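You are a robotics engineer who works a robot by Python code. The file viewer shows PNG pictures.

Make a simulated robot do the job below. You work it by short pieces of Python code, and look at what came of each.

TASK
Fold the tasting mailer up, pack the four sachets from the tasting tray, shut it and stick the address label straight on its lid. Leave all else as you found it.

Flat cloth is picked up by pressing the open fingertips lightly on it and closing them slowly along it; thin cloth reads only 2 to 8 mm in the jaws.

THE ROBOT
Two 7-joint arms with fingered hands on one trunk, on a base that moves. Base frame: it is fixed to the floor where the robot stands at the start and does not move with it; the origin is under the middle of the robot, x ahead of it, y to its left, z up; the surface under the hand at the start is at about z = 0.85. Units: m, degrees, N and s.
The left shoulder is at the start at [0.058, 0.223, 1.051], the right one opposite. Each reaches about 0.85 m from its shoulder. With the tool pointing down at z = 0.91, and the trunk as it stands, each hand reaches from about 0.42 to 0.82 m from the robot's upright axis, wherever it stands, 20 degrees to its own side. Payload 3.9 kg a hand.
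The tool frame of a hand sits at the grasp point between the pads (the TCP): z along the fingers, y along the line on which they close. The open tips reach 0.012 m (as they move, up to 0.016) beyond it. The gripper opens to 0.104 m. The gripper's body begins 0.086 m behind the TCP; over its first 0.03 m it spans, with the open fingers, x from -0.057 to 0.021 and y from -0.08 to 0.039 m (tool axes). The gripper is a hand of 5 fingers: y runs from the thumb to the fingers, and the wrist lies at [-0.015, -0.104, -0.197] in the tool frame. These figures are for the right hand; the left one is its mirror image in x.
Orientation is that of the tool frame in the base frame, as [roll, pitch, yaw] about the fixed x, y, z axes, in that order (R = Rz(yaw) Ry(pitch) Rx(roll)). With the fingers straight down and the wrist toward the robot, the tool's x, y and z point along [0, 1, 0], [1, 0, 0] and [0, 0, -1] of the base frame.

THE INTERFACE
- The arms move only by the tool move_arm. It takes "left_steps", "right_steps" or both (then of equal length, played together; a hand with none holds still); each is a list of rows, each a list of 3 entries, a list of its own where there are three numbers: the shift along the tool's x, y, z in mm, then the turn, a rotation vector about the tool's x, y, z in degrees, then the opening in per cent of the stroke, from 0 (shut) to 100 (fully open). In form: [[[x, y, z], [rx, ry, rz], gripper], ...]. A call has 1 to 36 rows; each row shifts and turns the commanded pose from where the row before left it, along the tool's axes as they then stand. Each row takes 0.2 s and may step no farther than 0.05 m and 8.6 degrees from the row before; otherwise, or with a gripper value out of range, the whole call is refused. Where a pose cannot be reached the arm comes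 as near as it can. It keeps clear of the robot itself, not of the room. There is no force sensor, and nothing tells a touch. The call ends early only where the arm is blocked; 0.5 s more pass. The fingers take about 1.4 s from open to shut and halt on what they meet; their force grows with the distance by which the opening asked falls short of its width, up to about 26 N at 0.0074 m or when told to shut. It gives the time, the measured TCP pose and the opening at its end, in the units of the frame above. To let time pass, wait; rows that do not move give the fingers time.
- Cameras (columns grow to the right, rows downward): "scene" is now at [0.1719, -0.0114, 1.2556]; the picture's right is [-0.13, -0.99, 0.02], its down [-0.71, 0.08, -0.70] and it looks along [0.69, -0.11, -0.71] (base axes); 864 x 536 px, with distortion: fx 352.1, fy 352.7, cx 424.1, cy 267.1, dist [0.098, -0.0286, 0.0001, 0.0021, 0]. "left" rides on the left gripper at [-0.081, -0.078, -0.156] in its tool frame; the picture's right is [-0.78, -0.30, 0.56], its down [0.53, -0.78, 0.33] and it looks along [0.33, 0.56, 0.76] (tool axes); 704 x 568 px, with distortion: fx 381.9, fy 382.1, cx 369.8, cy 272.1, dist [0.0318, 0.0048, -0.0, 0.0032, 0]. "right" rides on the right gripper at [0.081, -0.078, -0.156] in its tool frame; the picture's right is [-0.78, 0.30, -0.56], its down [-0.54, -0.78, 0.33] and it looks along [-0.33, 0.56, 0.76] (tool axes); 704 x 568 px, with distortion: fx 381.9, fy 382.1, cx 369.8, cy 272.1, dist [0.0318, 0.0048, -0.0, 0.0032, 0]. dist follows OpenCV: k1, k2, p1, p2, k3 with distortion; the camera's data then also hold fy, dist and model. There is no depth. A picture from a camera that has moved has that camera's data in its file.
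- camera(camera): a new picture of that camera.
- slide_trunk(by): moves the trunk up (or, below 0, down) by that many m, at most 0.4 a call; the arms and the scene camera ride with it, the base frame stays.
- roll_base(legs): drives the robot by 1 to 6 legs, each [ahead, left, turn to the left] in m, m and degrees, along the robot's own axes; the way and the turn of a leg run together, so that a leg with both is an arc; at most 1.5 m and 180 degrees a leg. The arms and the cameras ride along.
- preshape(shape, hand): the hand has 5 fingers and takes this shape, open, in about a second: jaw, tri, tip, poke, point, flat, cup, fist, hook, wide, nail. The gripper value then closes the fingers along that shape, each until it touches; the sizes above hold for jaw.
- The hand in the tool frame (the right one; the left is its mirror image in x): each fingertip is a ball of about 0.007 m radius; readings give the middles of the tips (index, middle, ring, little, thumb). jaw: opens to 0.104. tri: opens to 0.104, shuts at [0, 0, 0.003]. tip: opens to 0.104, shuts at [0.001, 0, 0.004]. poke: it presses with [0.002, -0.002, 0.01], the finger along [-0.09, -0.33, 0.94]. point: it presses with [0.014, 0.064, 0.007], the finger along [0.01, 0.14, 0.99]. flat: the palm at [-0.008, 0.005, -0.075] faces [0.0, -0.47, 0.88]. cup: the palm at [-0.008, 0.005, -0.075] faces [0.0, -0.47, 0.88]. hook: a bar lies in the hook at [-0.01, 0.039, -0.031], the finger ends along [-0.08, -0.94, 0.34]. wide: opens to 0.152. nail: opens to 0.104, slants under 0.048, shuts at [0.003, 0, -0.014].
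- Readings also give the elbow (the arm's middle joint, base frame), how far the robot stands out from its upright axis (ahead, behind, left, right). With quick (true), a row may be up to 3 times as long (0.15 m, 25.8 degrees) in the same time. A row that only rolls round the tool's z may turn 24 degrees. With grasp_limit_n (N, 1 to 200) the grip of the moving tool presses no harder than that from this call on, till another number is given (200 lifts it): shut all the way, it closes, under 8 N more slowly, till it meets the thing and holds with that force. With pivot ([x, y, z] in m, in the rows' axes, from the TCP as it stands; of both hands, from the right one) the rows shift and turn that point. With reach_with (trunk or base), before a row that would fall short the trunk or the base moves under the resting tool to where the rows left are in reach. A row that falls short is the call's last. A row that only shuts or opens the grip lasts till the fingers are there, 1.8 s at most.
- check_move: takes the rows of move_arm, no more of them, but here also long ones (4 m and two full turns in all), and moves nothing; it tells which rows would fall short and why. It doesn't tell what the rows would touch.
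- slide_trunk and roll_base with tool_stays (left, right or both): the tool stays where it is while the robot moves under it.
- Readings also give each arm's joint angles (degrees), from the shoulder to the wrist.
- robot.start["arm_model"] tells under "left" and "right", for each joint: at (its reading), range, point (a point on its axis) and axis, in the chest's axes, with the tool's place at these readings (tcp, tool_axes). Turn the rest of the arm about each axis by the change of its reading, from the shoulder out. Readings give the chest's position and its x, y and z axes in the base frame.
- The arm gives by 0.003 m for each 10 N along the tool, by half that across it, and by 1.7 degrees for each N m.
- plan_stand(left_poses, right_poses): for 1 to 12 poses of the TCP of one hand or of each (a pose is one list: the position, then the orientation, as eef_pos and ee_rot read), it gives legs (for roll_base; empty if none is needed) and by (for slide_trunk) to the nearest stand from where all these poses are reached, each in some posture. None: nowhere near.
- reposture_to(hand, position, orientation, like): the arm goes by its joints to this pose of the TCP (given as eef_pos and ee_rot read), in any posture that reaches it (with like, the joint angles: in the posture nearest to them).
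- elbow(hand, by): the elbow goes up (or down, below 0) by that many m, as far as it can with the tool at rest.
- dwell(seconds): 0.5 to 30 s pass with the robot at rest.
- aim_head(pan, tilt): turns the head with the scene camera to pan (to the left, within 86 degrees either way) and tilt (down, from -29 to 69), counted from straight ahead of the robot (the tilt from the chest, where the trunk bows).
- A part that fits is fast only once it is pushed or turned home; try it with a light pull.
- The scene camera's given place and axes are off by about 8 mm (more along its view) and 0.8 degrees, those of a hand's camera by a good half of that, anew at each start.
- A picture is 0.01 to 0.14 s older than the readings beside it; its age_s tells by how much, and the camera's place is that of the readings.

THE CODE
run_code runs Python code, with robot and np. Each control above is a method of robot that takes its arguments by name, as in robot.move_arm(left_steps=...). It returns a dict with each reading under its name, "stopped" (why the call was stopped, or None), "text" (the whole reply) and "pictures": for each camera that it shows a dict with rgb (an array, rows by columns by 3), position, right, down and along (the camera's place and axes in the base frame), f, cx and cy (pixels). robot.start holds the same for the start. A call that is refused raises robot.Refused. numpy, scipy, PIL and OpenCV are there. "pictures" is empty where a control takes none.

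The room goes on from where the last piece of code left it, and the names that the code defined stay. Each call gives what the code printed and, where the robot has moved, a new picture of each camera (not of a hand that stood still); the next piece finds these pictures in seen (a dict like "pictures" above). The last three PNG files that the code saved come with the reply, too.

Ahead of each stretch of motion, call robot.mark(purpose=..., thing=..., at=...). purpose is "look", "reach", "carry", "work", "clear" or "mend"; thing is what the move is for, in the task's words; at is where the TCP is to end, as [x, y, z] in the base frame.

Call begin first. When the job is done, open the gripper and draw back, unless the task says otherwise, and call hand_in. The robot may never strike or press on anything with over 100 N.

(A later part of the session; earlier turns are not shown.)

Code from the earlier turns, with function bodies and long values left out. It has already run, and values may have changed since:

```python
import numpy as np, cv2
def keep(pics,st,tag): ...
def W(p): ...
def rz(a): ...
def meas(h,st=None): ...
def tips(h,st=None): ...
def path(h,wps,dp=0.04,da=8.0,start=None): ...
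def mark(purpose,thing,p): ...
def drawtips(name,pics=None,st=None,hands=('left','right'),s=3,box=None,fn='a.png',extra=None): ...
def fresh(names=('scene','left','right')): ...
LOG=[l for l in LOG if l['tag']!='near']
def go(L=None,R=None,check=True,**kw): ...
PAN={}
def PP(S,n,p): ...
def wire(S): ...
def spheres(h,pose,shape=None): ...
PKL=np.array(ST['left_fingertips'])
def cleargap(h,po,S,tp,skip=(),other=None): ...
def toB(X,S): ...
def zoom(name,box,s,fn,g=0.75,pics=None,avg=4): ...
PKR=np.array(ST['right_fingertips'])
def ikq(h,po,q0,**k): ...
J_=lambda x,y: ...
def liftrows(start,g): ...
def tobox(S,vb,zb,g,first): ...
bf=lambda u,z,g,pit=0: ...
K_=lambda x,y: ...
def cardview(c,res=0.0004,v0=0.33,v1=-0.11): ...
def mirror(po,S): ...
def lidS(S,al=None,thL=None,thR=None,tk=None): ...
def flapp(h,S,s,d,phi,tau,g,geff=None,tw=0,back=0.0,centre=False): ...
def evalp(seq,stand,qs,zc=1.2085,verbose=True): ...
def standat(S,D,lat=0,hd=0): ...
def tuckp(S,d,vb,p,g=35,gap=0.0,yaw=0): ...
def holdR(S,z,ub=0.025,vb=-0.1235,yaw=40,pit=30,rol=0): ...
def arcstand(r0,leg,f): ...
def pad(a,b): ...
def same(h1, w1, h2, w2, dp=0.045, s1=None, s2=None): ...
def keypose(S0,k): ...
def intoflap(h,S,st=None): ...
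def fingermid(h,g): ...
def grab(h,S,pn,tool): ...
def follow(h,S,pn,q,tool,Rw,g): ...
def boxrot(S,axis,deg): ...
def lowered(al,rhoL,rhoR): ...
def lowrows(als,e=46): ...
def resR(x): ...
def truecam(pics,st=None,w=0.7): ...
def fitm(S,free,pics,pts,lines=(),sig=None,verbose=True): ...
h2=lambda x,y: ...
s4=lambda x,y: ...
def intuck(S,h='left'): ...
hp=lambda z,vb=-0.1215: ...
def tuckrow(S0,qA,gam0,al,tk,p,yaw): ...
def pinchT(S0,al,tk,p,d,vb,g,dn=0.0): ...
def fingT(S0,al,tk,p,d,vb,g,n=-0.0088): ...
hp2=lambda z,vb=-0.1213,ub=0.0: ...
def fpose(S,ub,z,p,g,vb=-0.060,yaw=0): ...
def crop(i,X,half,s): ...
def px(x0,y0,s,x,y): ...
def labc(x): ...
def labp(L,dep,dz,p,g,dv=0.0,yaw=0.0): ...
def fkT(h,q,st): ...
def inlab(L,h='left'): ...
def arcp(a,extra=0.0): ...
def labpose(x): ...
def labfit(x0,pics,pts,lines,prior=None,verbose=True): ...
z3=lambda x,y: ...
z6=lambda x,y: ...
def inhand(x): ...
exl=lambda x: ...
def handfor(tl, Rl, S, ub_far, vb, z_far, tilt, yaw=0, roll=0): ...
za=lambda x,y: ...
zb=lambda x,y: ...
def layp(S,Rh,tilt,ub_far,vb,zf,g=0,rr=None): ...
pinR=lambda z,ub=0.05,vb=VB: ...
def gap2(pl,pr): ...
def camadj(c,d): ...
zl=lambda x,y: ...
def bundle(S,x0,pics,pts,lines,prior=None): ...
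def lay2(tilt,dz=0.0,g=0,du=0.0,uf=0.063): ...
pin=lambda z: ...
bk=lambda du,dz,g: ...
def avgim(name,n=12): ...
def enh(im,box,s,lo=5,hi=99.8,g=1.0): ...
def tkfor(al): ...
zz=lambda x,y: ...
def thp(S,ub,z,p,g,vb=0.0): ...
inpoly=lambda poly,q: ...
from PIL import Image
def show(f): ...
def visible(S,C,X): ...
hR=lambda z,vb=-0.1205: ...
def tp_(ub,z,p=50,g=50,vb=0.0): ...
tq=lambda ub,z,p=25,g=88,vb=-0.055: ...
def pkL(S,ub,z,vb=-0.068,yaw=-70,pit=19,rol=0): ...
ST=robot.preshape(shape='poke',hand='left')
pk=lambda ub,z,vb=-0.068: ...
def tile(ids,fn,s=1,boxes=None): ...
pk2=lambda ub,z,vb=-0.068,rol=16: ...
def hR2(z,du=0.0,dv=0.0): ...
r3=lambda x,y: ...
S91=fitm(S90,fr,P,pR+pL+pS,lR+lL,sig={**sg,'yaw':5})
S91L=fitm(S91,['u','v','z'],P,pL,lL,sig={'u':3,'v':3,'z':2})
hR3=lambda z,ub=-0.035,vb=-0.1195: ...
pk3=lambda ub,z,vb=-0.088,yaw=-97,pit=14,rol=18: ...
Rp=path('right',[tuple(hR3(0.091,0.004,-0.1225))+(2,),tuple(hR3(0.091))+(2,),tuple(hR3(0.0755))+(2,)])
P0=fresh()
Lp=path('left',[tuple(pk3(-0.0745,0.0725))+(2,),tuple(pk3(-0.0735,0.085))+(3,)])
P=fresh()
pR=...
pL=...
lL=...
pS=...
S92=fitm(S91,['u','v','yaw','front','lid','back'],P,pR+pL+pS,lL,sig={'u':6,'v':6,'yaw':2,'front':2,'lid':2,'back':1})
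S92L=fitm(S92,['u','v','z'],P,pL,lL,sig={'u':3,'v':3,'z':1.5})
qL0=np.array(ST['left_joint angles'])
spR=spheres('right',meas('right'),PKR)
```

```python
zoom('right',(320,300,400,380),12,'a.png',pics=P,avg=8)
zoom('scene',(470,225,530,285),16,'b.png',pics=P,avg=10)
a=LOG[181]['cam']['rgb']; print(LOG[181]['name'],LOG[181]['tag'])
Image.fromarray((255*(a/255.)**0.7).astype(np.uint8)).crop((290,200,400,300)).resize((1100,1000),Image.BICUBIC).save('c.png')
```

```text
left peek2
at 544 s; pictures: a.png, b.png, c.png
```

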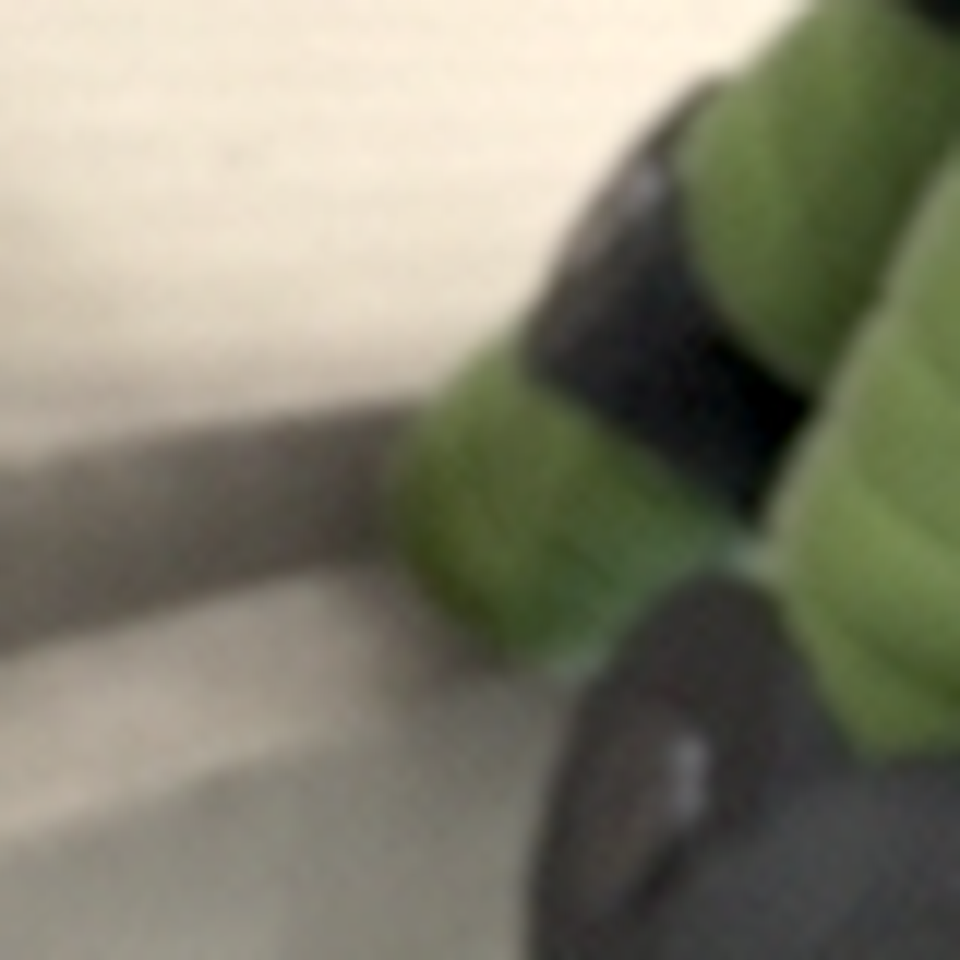

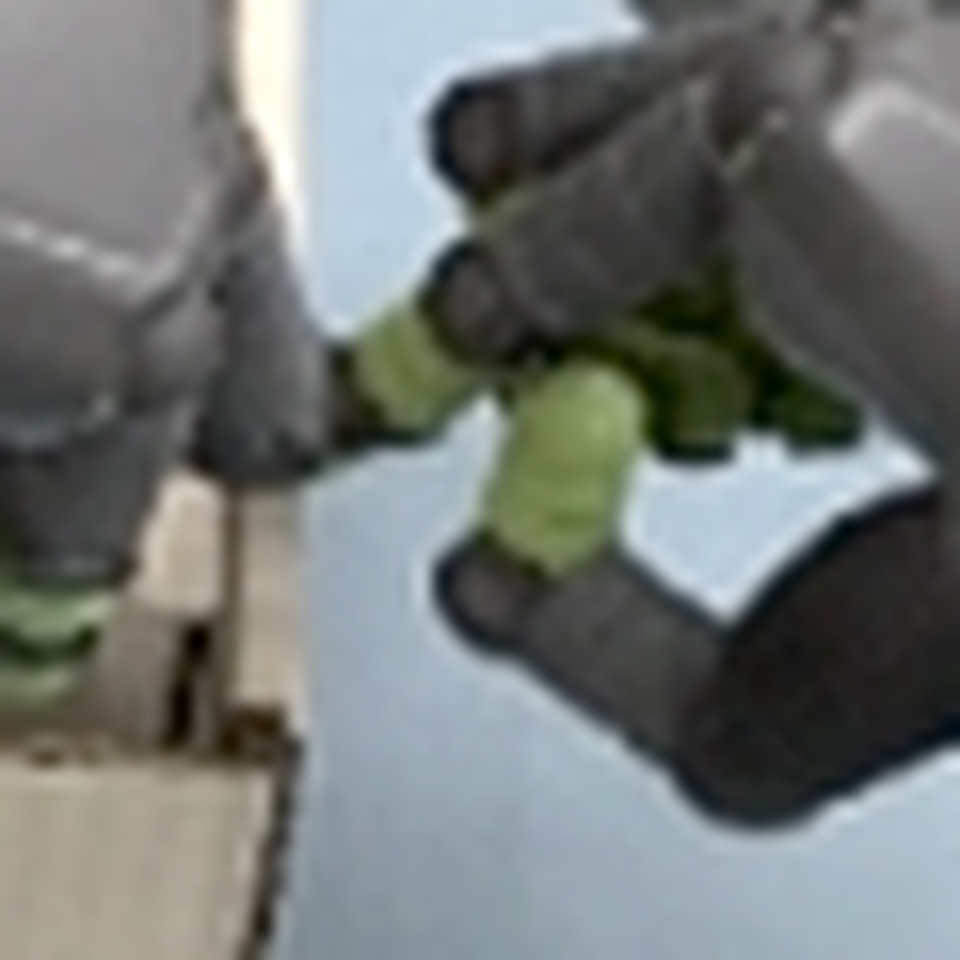

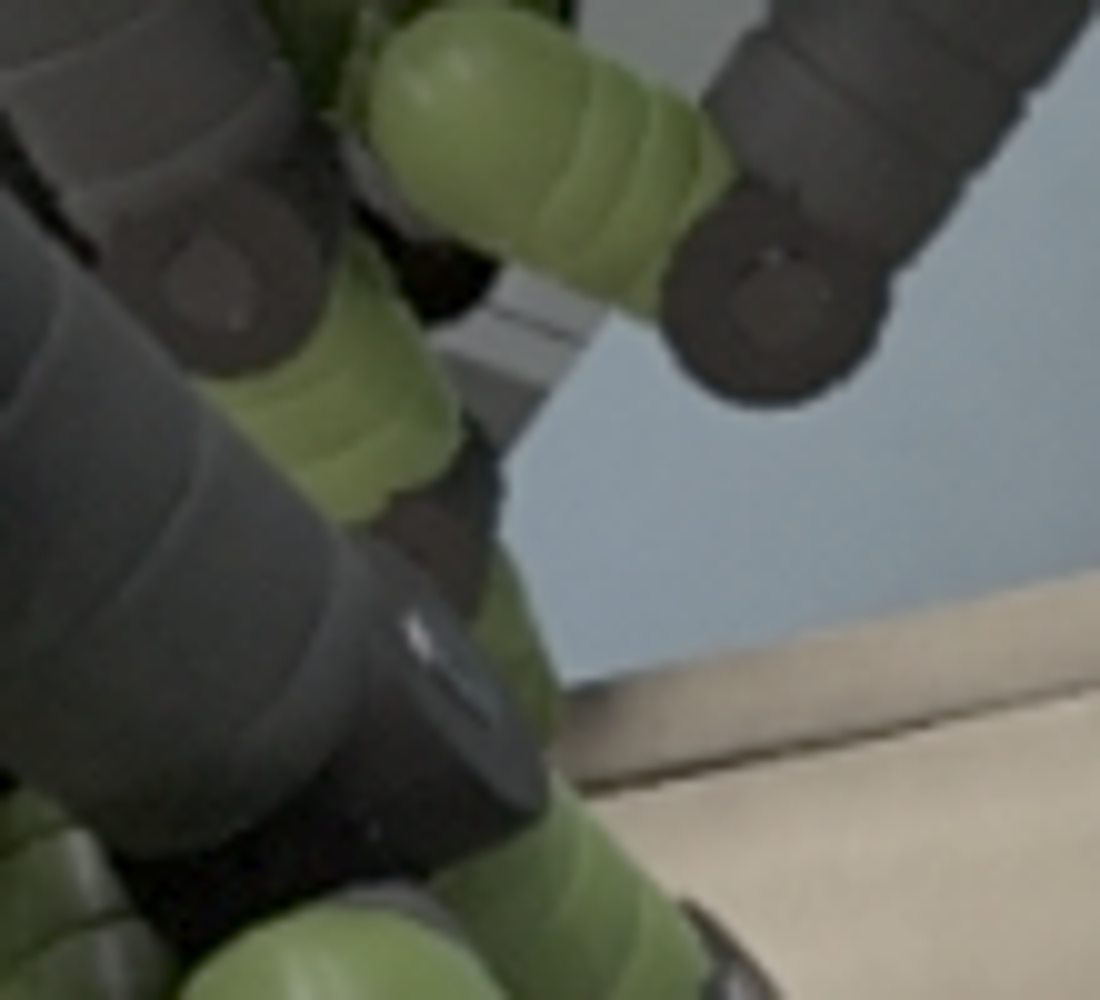

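```python
qR0=np.array(ST['right_joint angles'])
for ub in (-0.03,-0.005):
 for yaw in (-5,10):
  for pit in (25,38):
   for rol in (18,26):
    po=holdR(S92,0.083,ub,-0.1228,yaw,pit,rol); q,e,el,wr,mg=ikq('right',po,qR0)
    fd=rz(S92['yaw']).T@po[1]@[-0.09,-0.33,0.94]; nd=rz(S92['yaw']).T@po[1]@[0,0.94,0.33]; sd=rz(S92['yaw']).T@po[1]@[1,0,0.09]
    ext=8.5*fd[1]+4.5*abs(sd[1])+6*nd[1]
    cl=min(cleargap('right',po,lidS(S92,al,None,None,tk),PKR,skip=[('index3',k) for k in PAN]) for al,tk in [(87,83),(78,88),(68,100),(62,74),(50,74),(40,74)])
    g=min((np.linalg.norm(spheres('left',pl,PKL)[0][:,None]-spheres('right',po,PKR)[0][None],axis=2)-spheres('left',pl,PKL)[1][:,None]-spheres('right',po,PKR)[1][None]).min() for pl in [pkL(S92L,-0.08,0.073,-0.082,-85,14,2),pkL(S92L,-0.07,0.10,-0.082,-85,14,2)])
    print(ub,yaw,pit,rol,np.round(fd,2),round(ext,1),cl,round(g*1000),round(e,1),round(mg),np.round(q))
```

```text
-0.03 -5 25 18 [ 0.11  0.2  -0.97] 6.2 (2, 'index2|dustR') 12 0.0 39 [ 32.  16. -29.  96.  -0. -57.  49.]
-0.03 -5 25 26 [ 0.1   0.32 -0.94] 7.4 (4, 'index2|dustR') 16 26.7 0 [ 104.   27. -147.   94.  164.   43.   -9.]
-0.03 -5 38 18 [ 0.32  0.18 -0.93] 6.1 (2, 'index2|dustR') 13 0.0 31 [ 22.   8. -19.  97. -14. -41.  41.]
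-0.03 -5 38 26 [ 0.31  0.31 -0.9 ] 7.3 (4, 'index2|dustR') 19 0.0 37 [ 22.  14. -22.  96.  -5. -35.  46.]
-0.03 10 25 18 [ 0.05  0.22 -0.97] 7.7 (1, 'index2|dustR') 20 0.0 52 [ 44.  34. -48.  92.  23. -42.  50.]
-0.03 10 25 26 [ 0.02  0.34 -0.94] 8.8 (2, 'index2|dustR') 24 0.0 54 [ 43.  35. -46.  90.  34. -34.  44.]
-0.03 10 38 18 [ 0.27  0.26 -0.93] 8.0 (2, 'index2|dustR') 21 0.0 48 [ 29.  25. -31.  94.  11. -31.  39.]
-0.03 10 38 26 [ 0.22  0.38 -0.9 ] 9.0 (3, 'index2|dustR') 26 0.0 53 [ 33.  32. -38.  91.  21. -21.  42.]
-0.005 -5 25 18 [ 0.11  0.2  -0.97] 6.2 (1, 'thumb2|dustR') 15 0.0 39 [ 36.  16. -30.  90.   2. -54.  49.]
-0.005 -5 25 26 [ 0.1   0.32 -0.94] 7.4 (4, 'index2|dustR') 22 0.0 51 [ 42.  28. -44.  89.   9. -45.  65.]
-0.005 -5 38 18 [ 0.32  0.18 -0.93] 6.1 (1, 'thumb2|dustR') 14 0.0 30 [ 25.   7. -19.  91. -12. -39.  40.]
-0.005 -5 38 26 [ 0.31  0.31 -0.9 ] 7.3 (4, 'index2|dustR') 22 0.0 37 [ 27.  14. -23.  90.  -3. -32.  46.]
-0.005 10 25 18 [ 0.05  0.22 -0.97] 7.7 (1, 'index2|dustR') 30 0.0 54 [ 47.  31. -48.  86.  26. -39.  47.]
-0.005 10 25 26 [ 0.02  0.34 -0.94] 8.8 (2, 'index2|dustR') 35 0.0 56 [ 46.  33. -47.  83.  39. -31.  40.]
-0.005 10 38 18 [ 0.27  0.26 -0.93] 8.0 (2, 'index2|dustR') 30 0.0 46 [ 32.  23. -30.  88.  15. -29.  33.]
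-0.005 10 38 26 [ 0.22  0.38 -0.9 ] 9.0 (3, 'index2|dustR') 36 0.0 53 [ 36.  30. -38.  84.  28. -19.  36.]
at 544 s; pictures: none, as the robot has not moved
```

```python
hR4=lambda z,ub=-0.010,vb=-0.1222: holdR(S92,z,ub,vb,1,30,20)
pk4=lambda ub,z,vb=-0.078,yaw=-85,pit=14,rol=3: pkL(S92L,ub,z,vb,yaw,pit,rol)
Rp=path('right',[tuple(holdR(S92,0.093,-0.034,-0.1235,24,45,29))+(1,),tuple(hR4(0.094,-0.010,-0.1235))+(4,),tuple(hR4(0.090))+(1,)])
Lp=path('left',[tuple(pk3(-0.078,0.092))+(1,),tuple(pk4(-0.0825,0.091))+(4,)],dp=0.03)
Lp+= [Lp[-1]]*(len(Rp)-len(Lp))
for a,b in zip(Lp,Rp): print(cleargap('left',a,S92L,PKL,other=spheres('right',b,PKR)),cleargap('right',b,S92,PKR,skip=[('index3',k) for k in('stripR','outR','inR')],other=spheres('left',a,PKL)))
go(L=Lp,R=Rp)
P=fresh()
print('L finger',np.round(toB(W(tips('left')[0]),S92L)*1000,1),'R finger',np.round(toB(W(tips('right')[0]),S92)*1000,1))
drawtips('left',pics=P,s=2,fn='a.png',extra=wire(S92L))
drawtips('right',pics=P,s=3,box=(130,200,530,568),fn='b.png',extra=wire(S92))
```

```text
(9, 'index3|tuck') (8, 'index3|dustR')
(8, 'index3|tuck') (8, 'index3|dustR')
(8, 'index3|tuck') (8, 'index3|lid')
(7, 'index3|tuck') (9, 'index3|lid')
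(7, 'index3|tuck') (9, 'index3|lid')
(7, 'index3|tuck') (9, 'index3|lid')
(7, 'index3|tuck') (5, 'index3|dustR')
t 546.2
left poke p [-0.0343 -0.6016  0.0929] err mm [ 0.8 -1.1 -1.1] rot [ 0.  -0.1 -0.1] w 0.0 elbow [-0.08 -0.2   0.26] q [71.0, 5.4, -62.3, 46.1, 101.8, -64.8, -66.4]
   tips tool [[-2.1, 1.1, 3.1], [9.3, -4.6, -46.6], [26.0, -7.4, -54.4], [36.9, -9.5, -61.7], [-6.3, -3.1, -40.8]]
   tips bench [[-37.0, -602.0, 90.1], [-19.6, -592.6, 137.4], [-3.5, -597.9, 145.1], [7.4, -600.7, 152.2], [-33.9, -586.3, 131.4]]
right poke p [-0.0129 -0.6814  0.0935] err mm [ 0.1 -0.1  2.1] rot [-0.1  0.1 -0.2] w 0.0001 elbow [-0.48 -0.56  0.09] q [29.6, 12.1, -18.8, 92.6, 9.0, -46.7, 30.2]
   tips tool [[3.4, -1.2, 3.2], [-8.6, -3.6, -46.6], [-25.1, -7.0, -54.8], [-36.8, -9.7, -62.5], [5.8, -2.7, -40.8]]
   tips bench [[-10.3, -678.0, 91.3], [-46.3, -685.4, 127.0], [-60.9, -697.2, 127.1], [-72.5, -705.3, 128.5], [-35.8, -673.9, 127.0]]
L finger [-80.9 -79.1  90.1] R finger [ -10.7 -121.5   91.3]
at 546 s; pictures: scene, right, left, a.png, b.png
```

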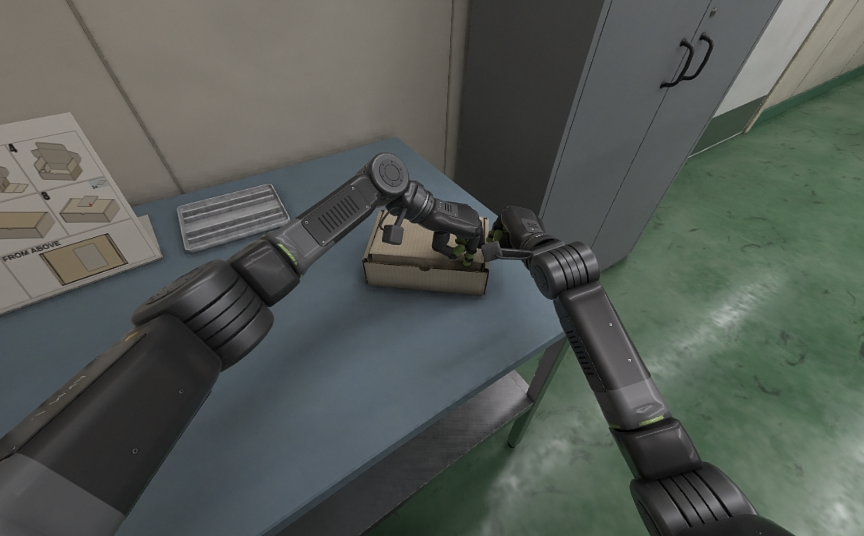

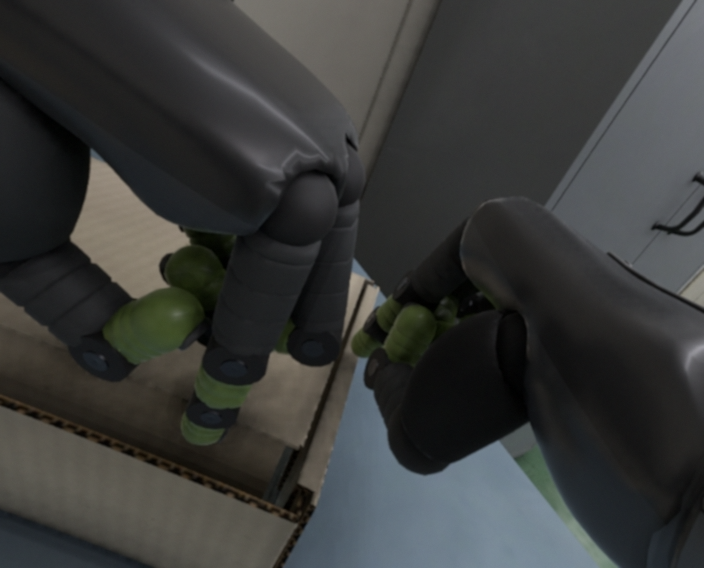

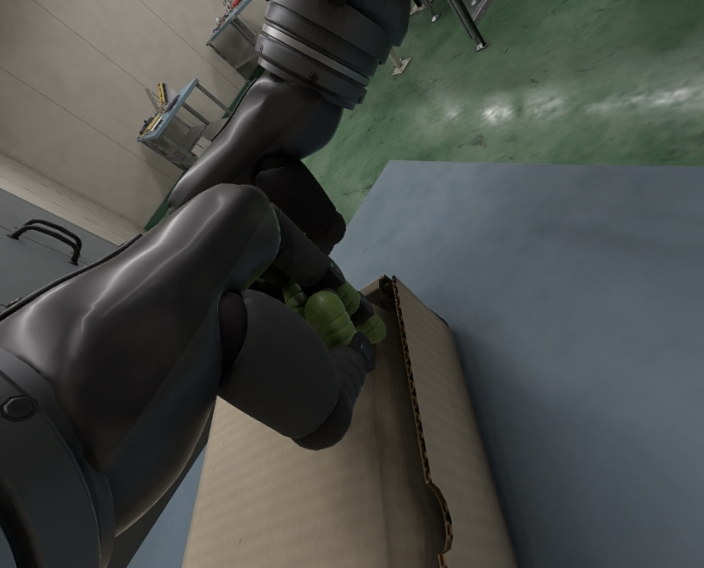

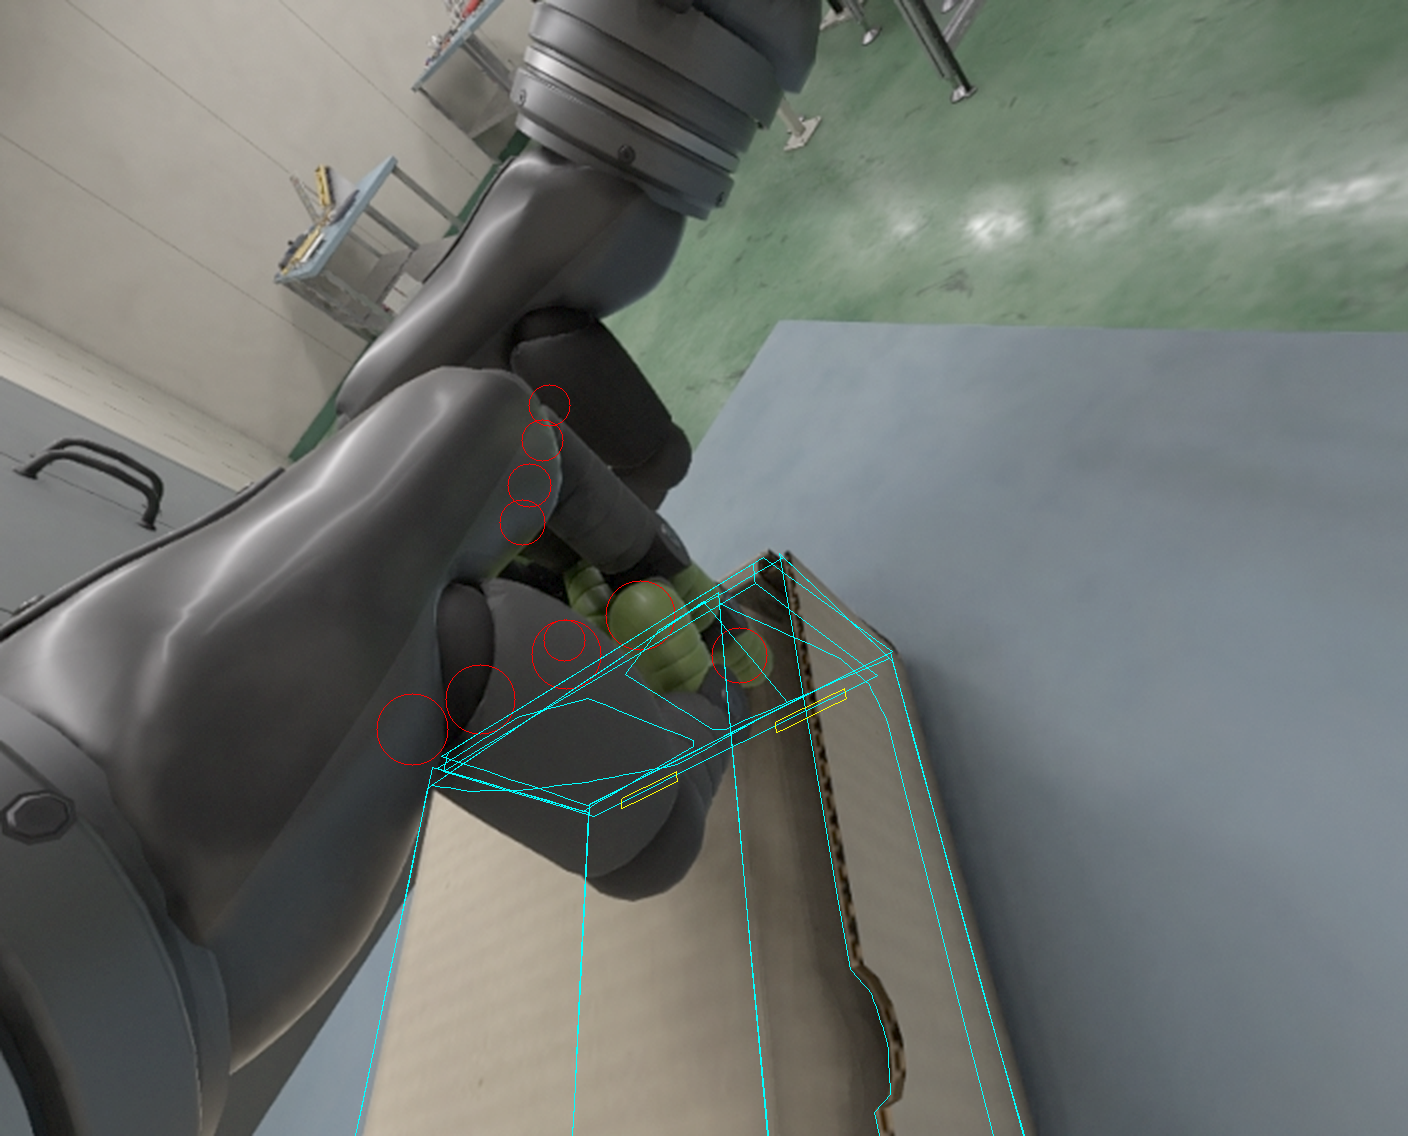

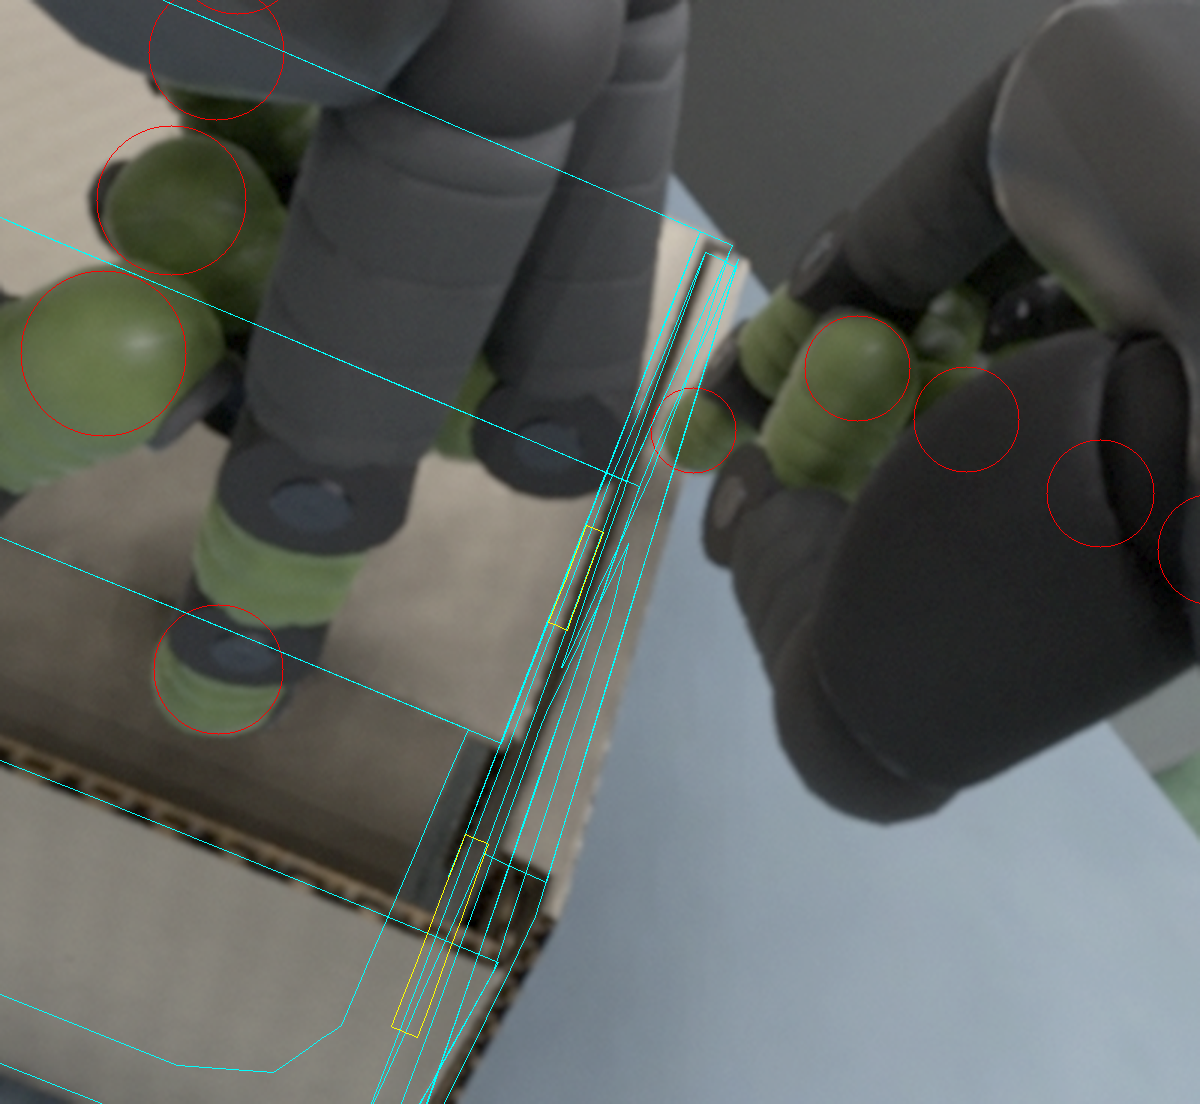

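```python
Rp=path('right',[tuple(hR4(0.0735,-0.010,-0.1230))+(3,)])
Lp=path('left',[tuple(pk4(-0.0828,0.088))+(2,),tuple(pk4(-0.0822,0.0725))+(2,)])
go(L=Lp,R=Rp)
P0=fresh(); print('L finger',np.round(toB(W(tips('left')[0]),S92L)*1000,1),'R finger',np.round(toB(W(tips('right')[0]),S92)*1000,1))
drawtips('right',pics=P0,s=3,box=(130,200,530,568),fn='a.png',extra=wire(S92))
```

```text
t 547.5
left poke p [-0.0351 -0.6018  0.075 ] err mm [-0.2 -1.1 -0.5] rot [-0.1 -0.1  0. ] w 0.0 elbow [-0.08 -0.21  0.25] q [69.7, 4.2, -61.9, 43.3, 101.7, -64.4, -69.1]
   tips tool [[-2.5, 0.2, 2.9], [9.3, -4.6, -46.6], [26.0, -7.4, -54.4], [36.9, -9.5, -61.7], [-6.3, -3.1, -40.8]]
   tips bench [[-37.6, -601.2, 72.1], [-20.3, -592.7, 119.5], [-4.2, -598.1, 127.2], [6.7, -600.9, 134.3], [-34.6, -586.4, 113.5]]
right poke p [-0.015  -0.6812  0.0841] err mm [-1.5  0.8  9.2] rot [-0.7  0.3 -0.3] w 0.0001 elbow [-0.48 -0.56  0.08] q [28.5, 12.1, -18.7, 91.5, 8.9, -44.0, 29.9]
   tips tool [[1.9, 1.9, 2.8], [-8.6, -3.6, -46.6], [-25.1, -7.0, -54.8], [-36.8, -9.7, -62.5], [5.8, -2.7, -40.8]]
   tips bench [[-11.2, -680.7, 83.4], [-48.8, -685.0, 117.3], [-63.4, -696.8, 117.2], [-75.0, -704.9, 118.6], [-38.3, -673.5, 117.3]]
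L finger [-81.9 -78.9  72.1] R finger [  -9.7 -124.2   83.4]
at 548 s; pictures: scene, right, left, a.png
```

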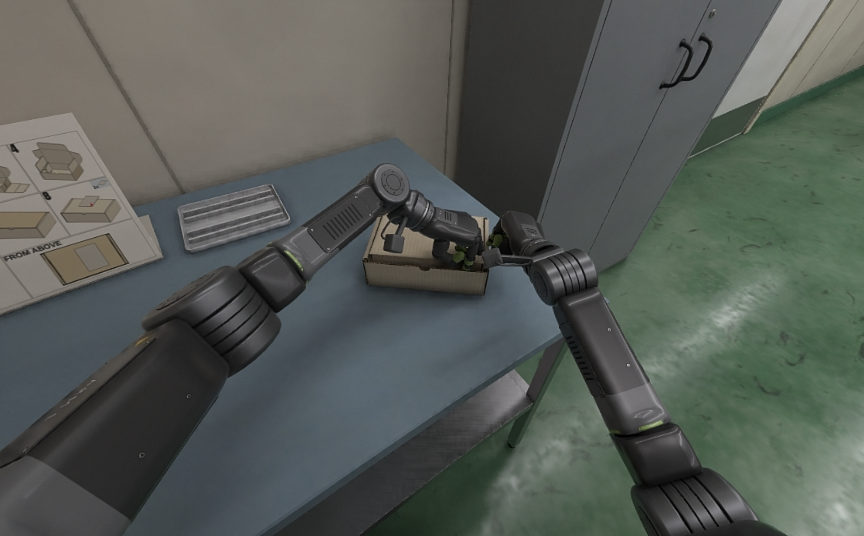

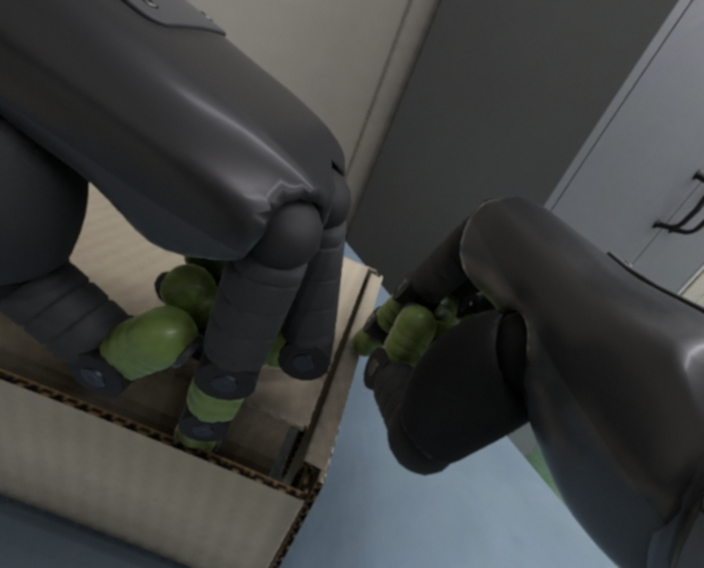

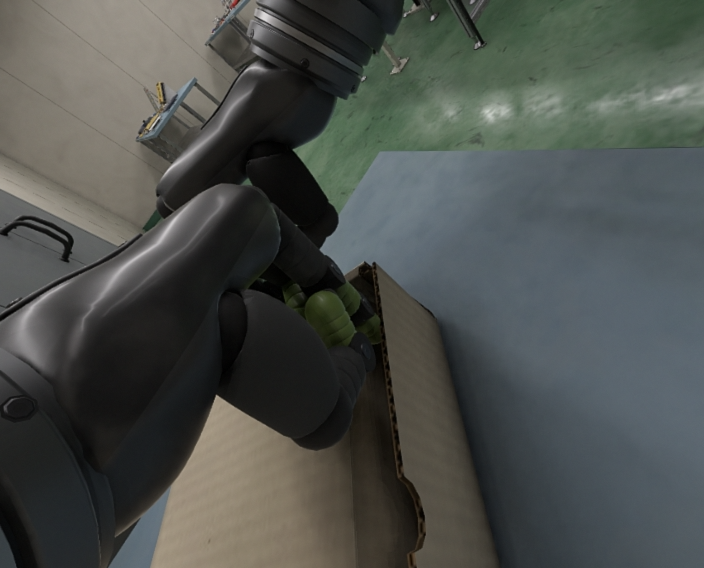

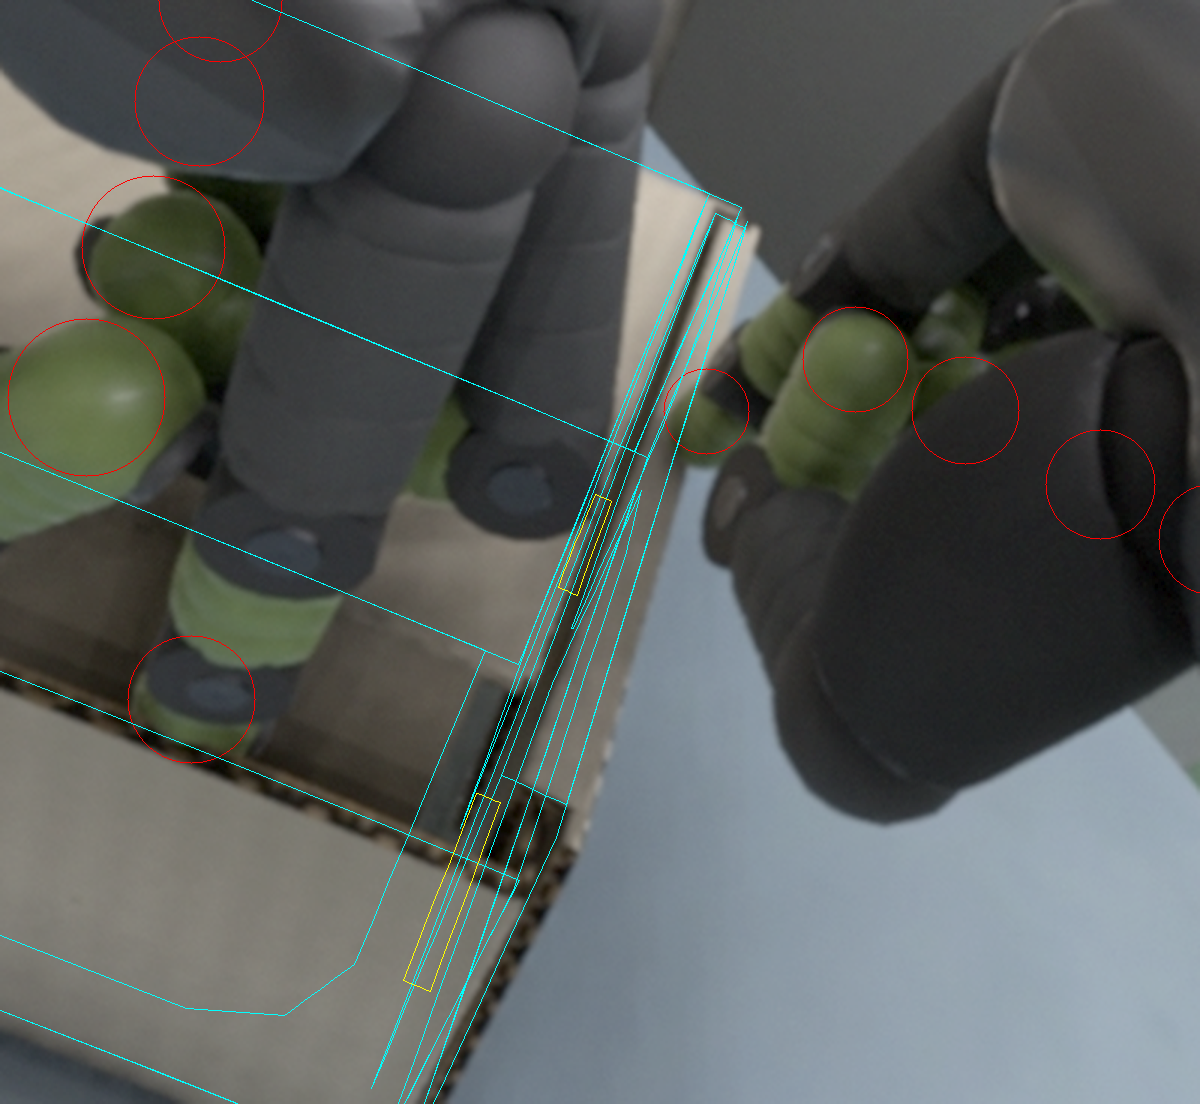

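```python
Lp=path('left',[tuple(pk4(-0.0765,0.0735))+(1,),tuple(pk4(-0.0745,0.088))+(2,),tuple(pk4(-0.0705,0.104))+(2,)])
Rp=path('right',[tuple(hR4(0.0735,-0.0125,-0.1228))+(1,)])
go(L=Lp,R=Rp)
P=fresh(); print('L finger',np.round(toB(W(tips('left')[0]),S92L)*1000,1),'R finger',np.round(toB(W(tips('right')[0]),S92)*1000,1))
drawtips('right',pics=P,s=3,box=(130,200,530,568),fn='a.png',extra=wire(S92))
```

```text
t 549.0
left poke p [-0.0266 -0.6072  0.1069] err mm [-0.6  1.  -0.1] rot [ 0.2 -0.2 -0. ] w 0.0 elbow [-0.08 -0.22  0.27] q [73.1, 2.8, -60.6, 40.6, 101.8, -67.2, -68.4]
   tips tool [[-3.1, -2.4, 2.0], [9.3, -4.6, -46.6], [26.0, -7.4, -54.4], [36.9, -9.5, -61.7], [-6.3, -3.1, -40.8]]
   tips bench [[-28.0, -604.0, 104.2], [-11.8, -598.4, 151.4], [4.3, -603.8, 159.1], [15.1, -606.6, 166.2], [-26.1, -592.1, 145.4]]
right poke p [-0.0154 -0.6812  0.0818] err mm [-0.2 -1.   6.9] rot [-0.7  0.2 -0.3] w 0.0001 elbow [-0.49 -0.56  0.08] q [28.1, 12.1, -18.6, 91.9, 8.5, -43.9, 30.1]
   tips tool [[0.6, 5.2, 4.2], [-8.6, -3.6, -46.6], [-25.1, -7.0, -54.8], [-36.8, -9.7, -62.5], [5.8, -2.7, -40.8]]
   tips bench [[-9.2, -683.7, 81.3], [-49.3, -685.0, 115.0], [-63.8, -696.8, 114.9], [-75.5, -704.9, 116.3], [-38.7, -673.6, 115.0]]
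L finger [-72.7 -74.8 104.2] R finger [  -6.3 -125.1   81.3]
at 549 s; pictures: scene, left, a.png
```

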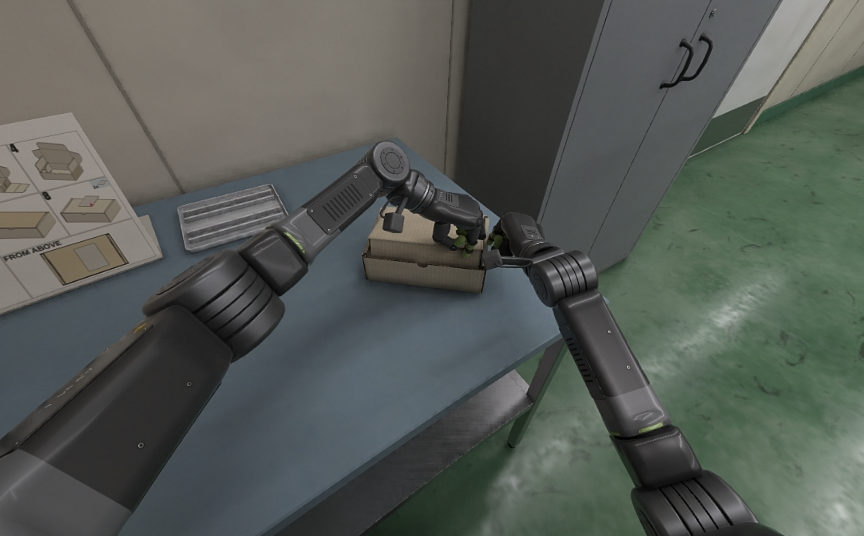

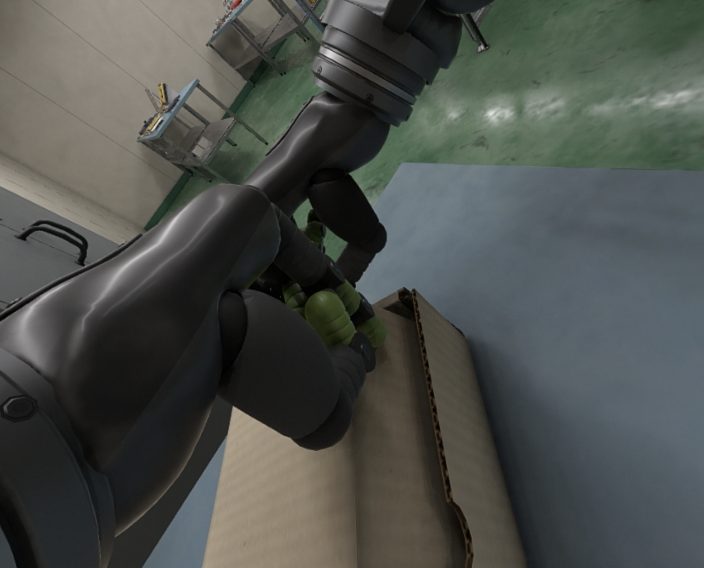

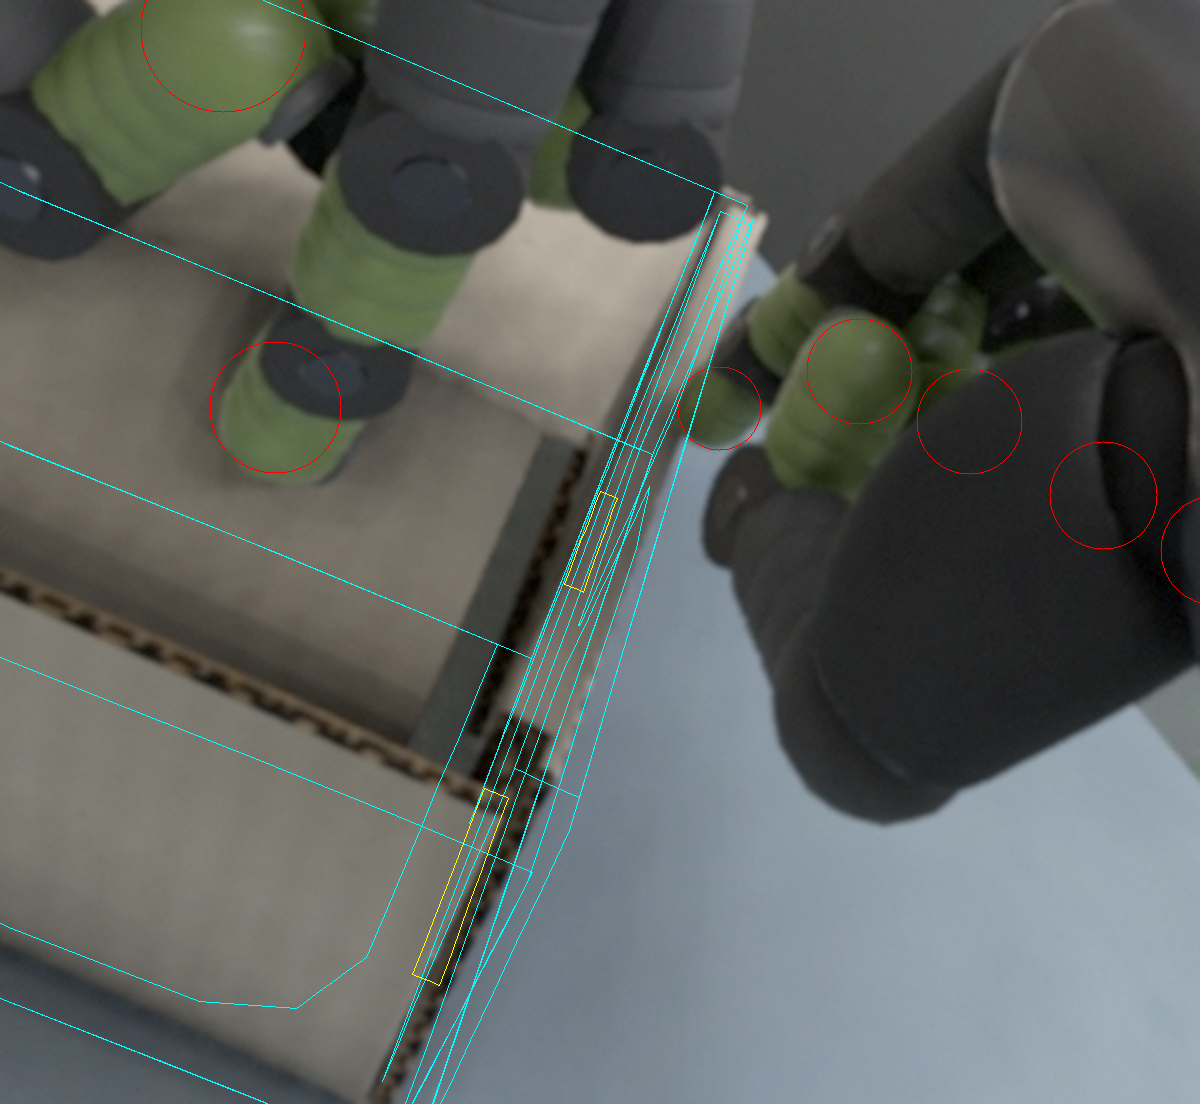

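```python
keep(P,ST,'open1')
drawtips('left',pics=P,s=3,box=(180,260,560,568),fn='a.png',extra=wire(S92L))
drawtips('scene',pics=P,s=7,box=(350,195,510,305),fn='c.png',extra=wire(S92))
```

```text
at 549 s; pictures: a.png, c.png
```

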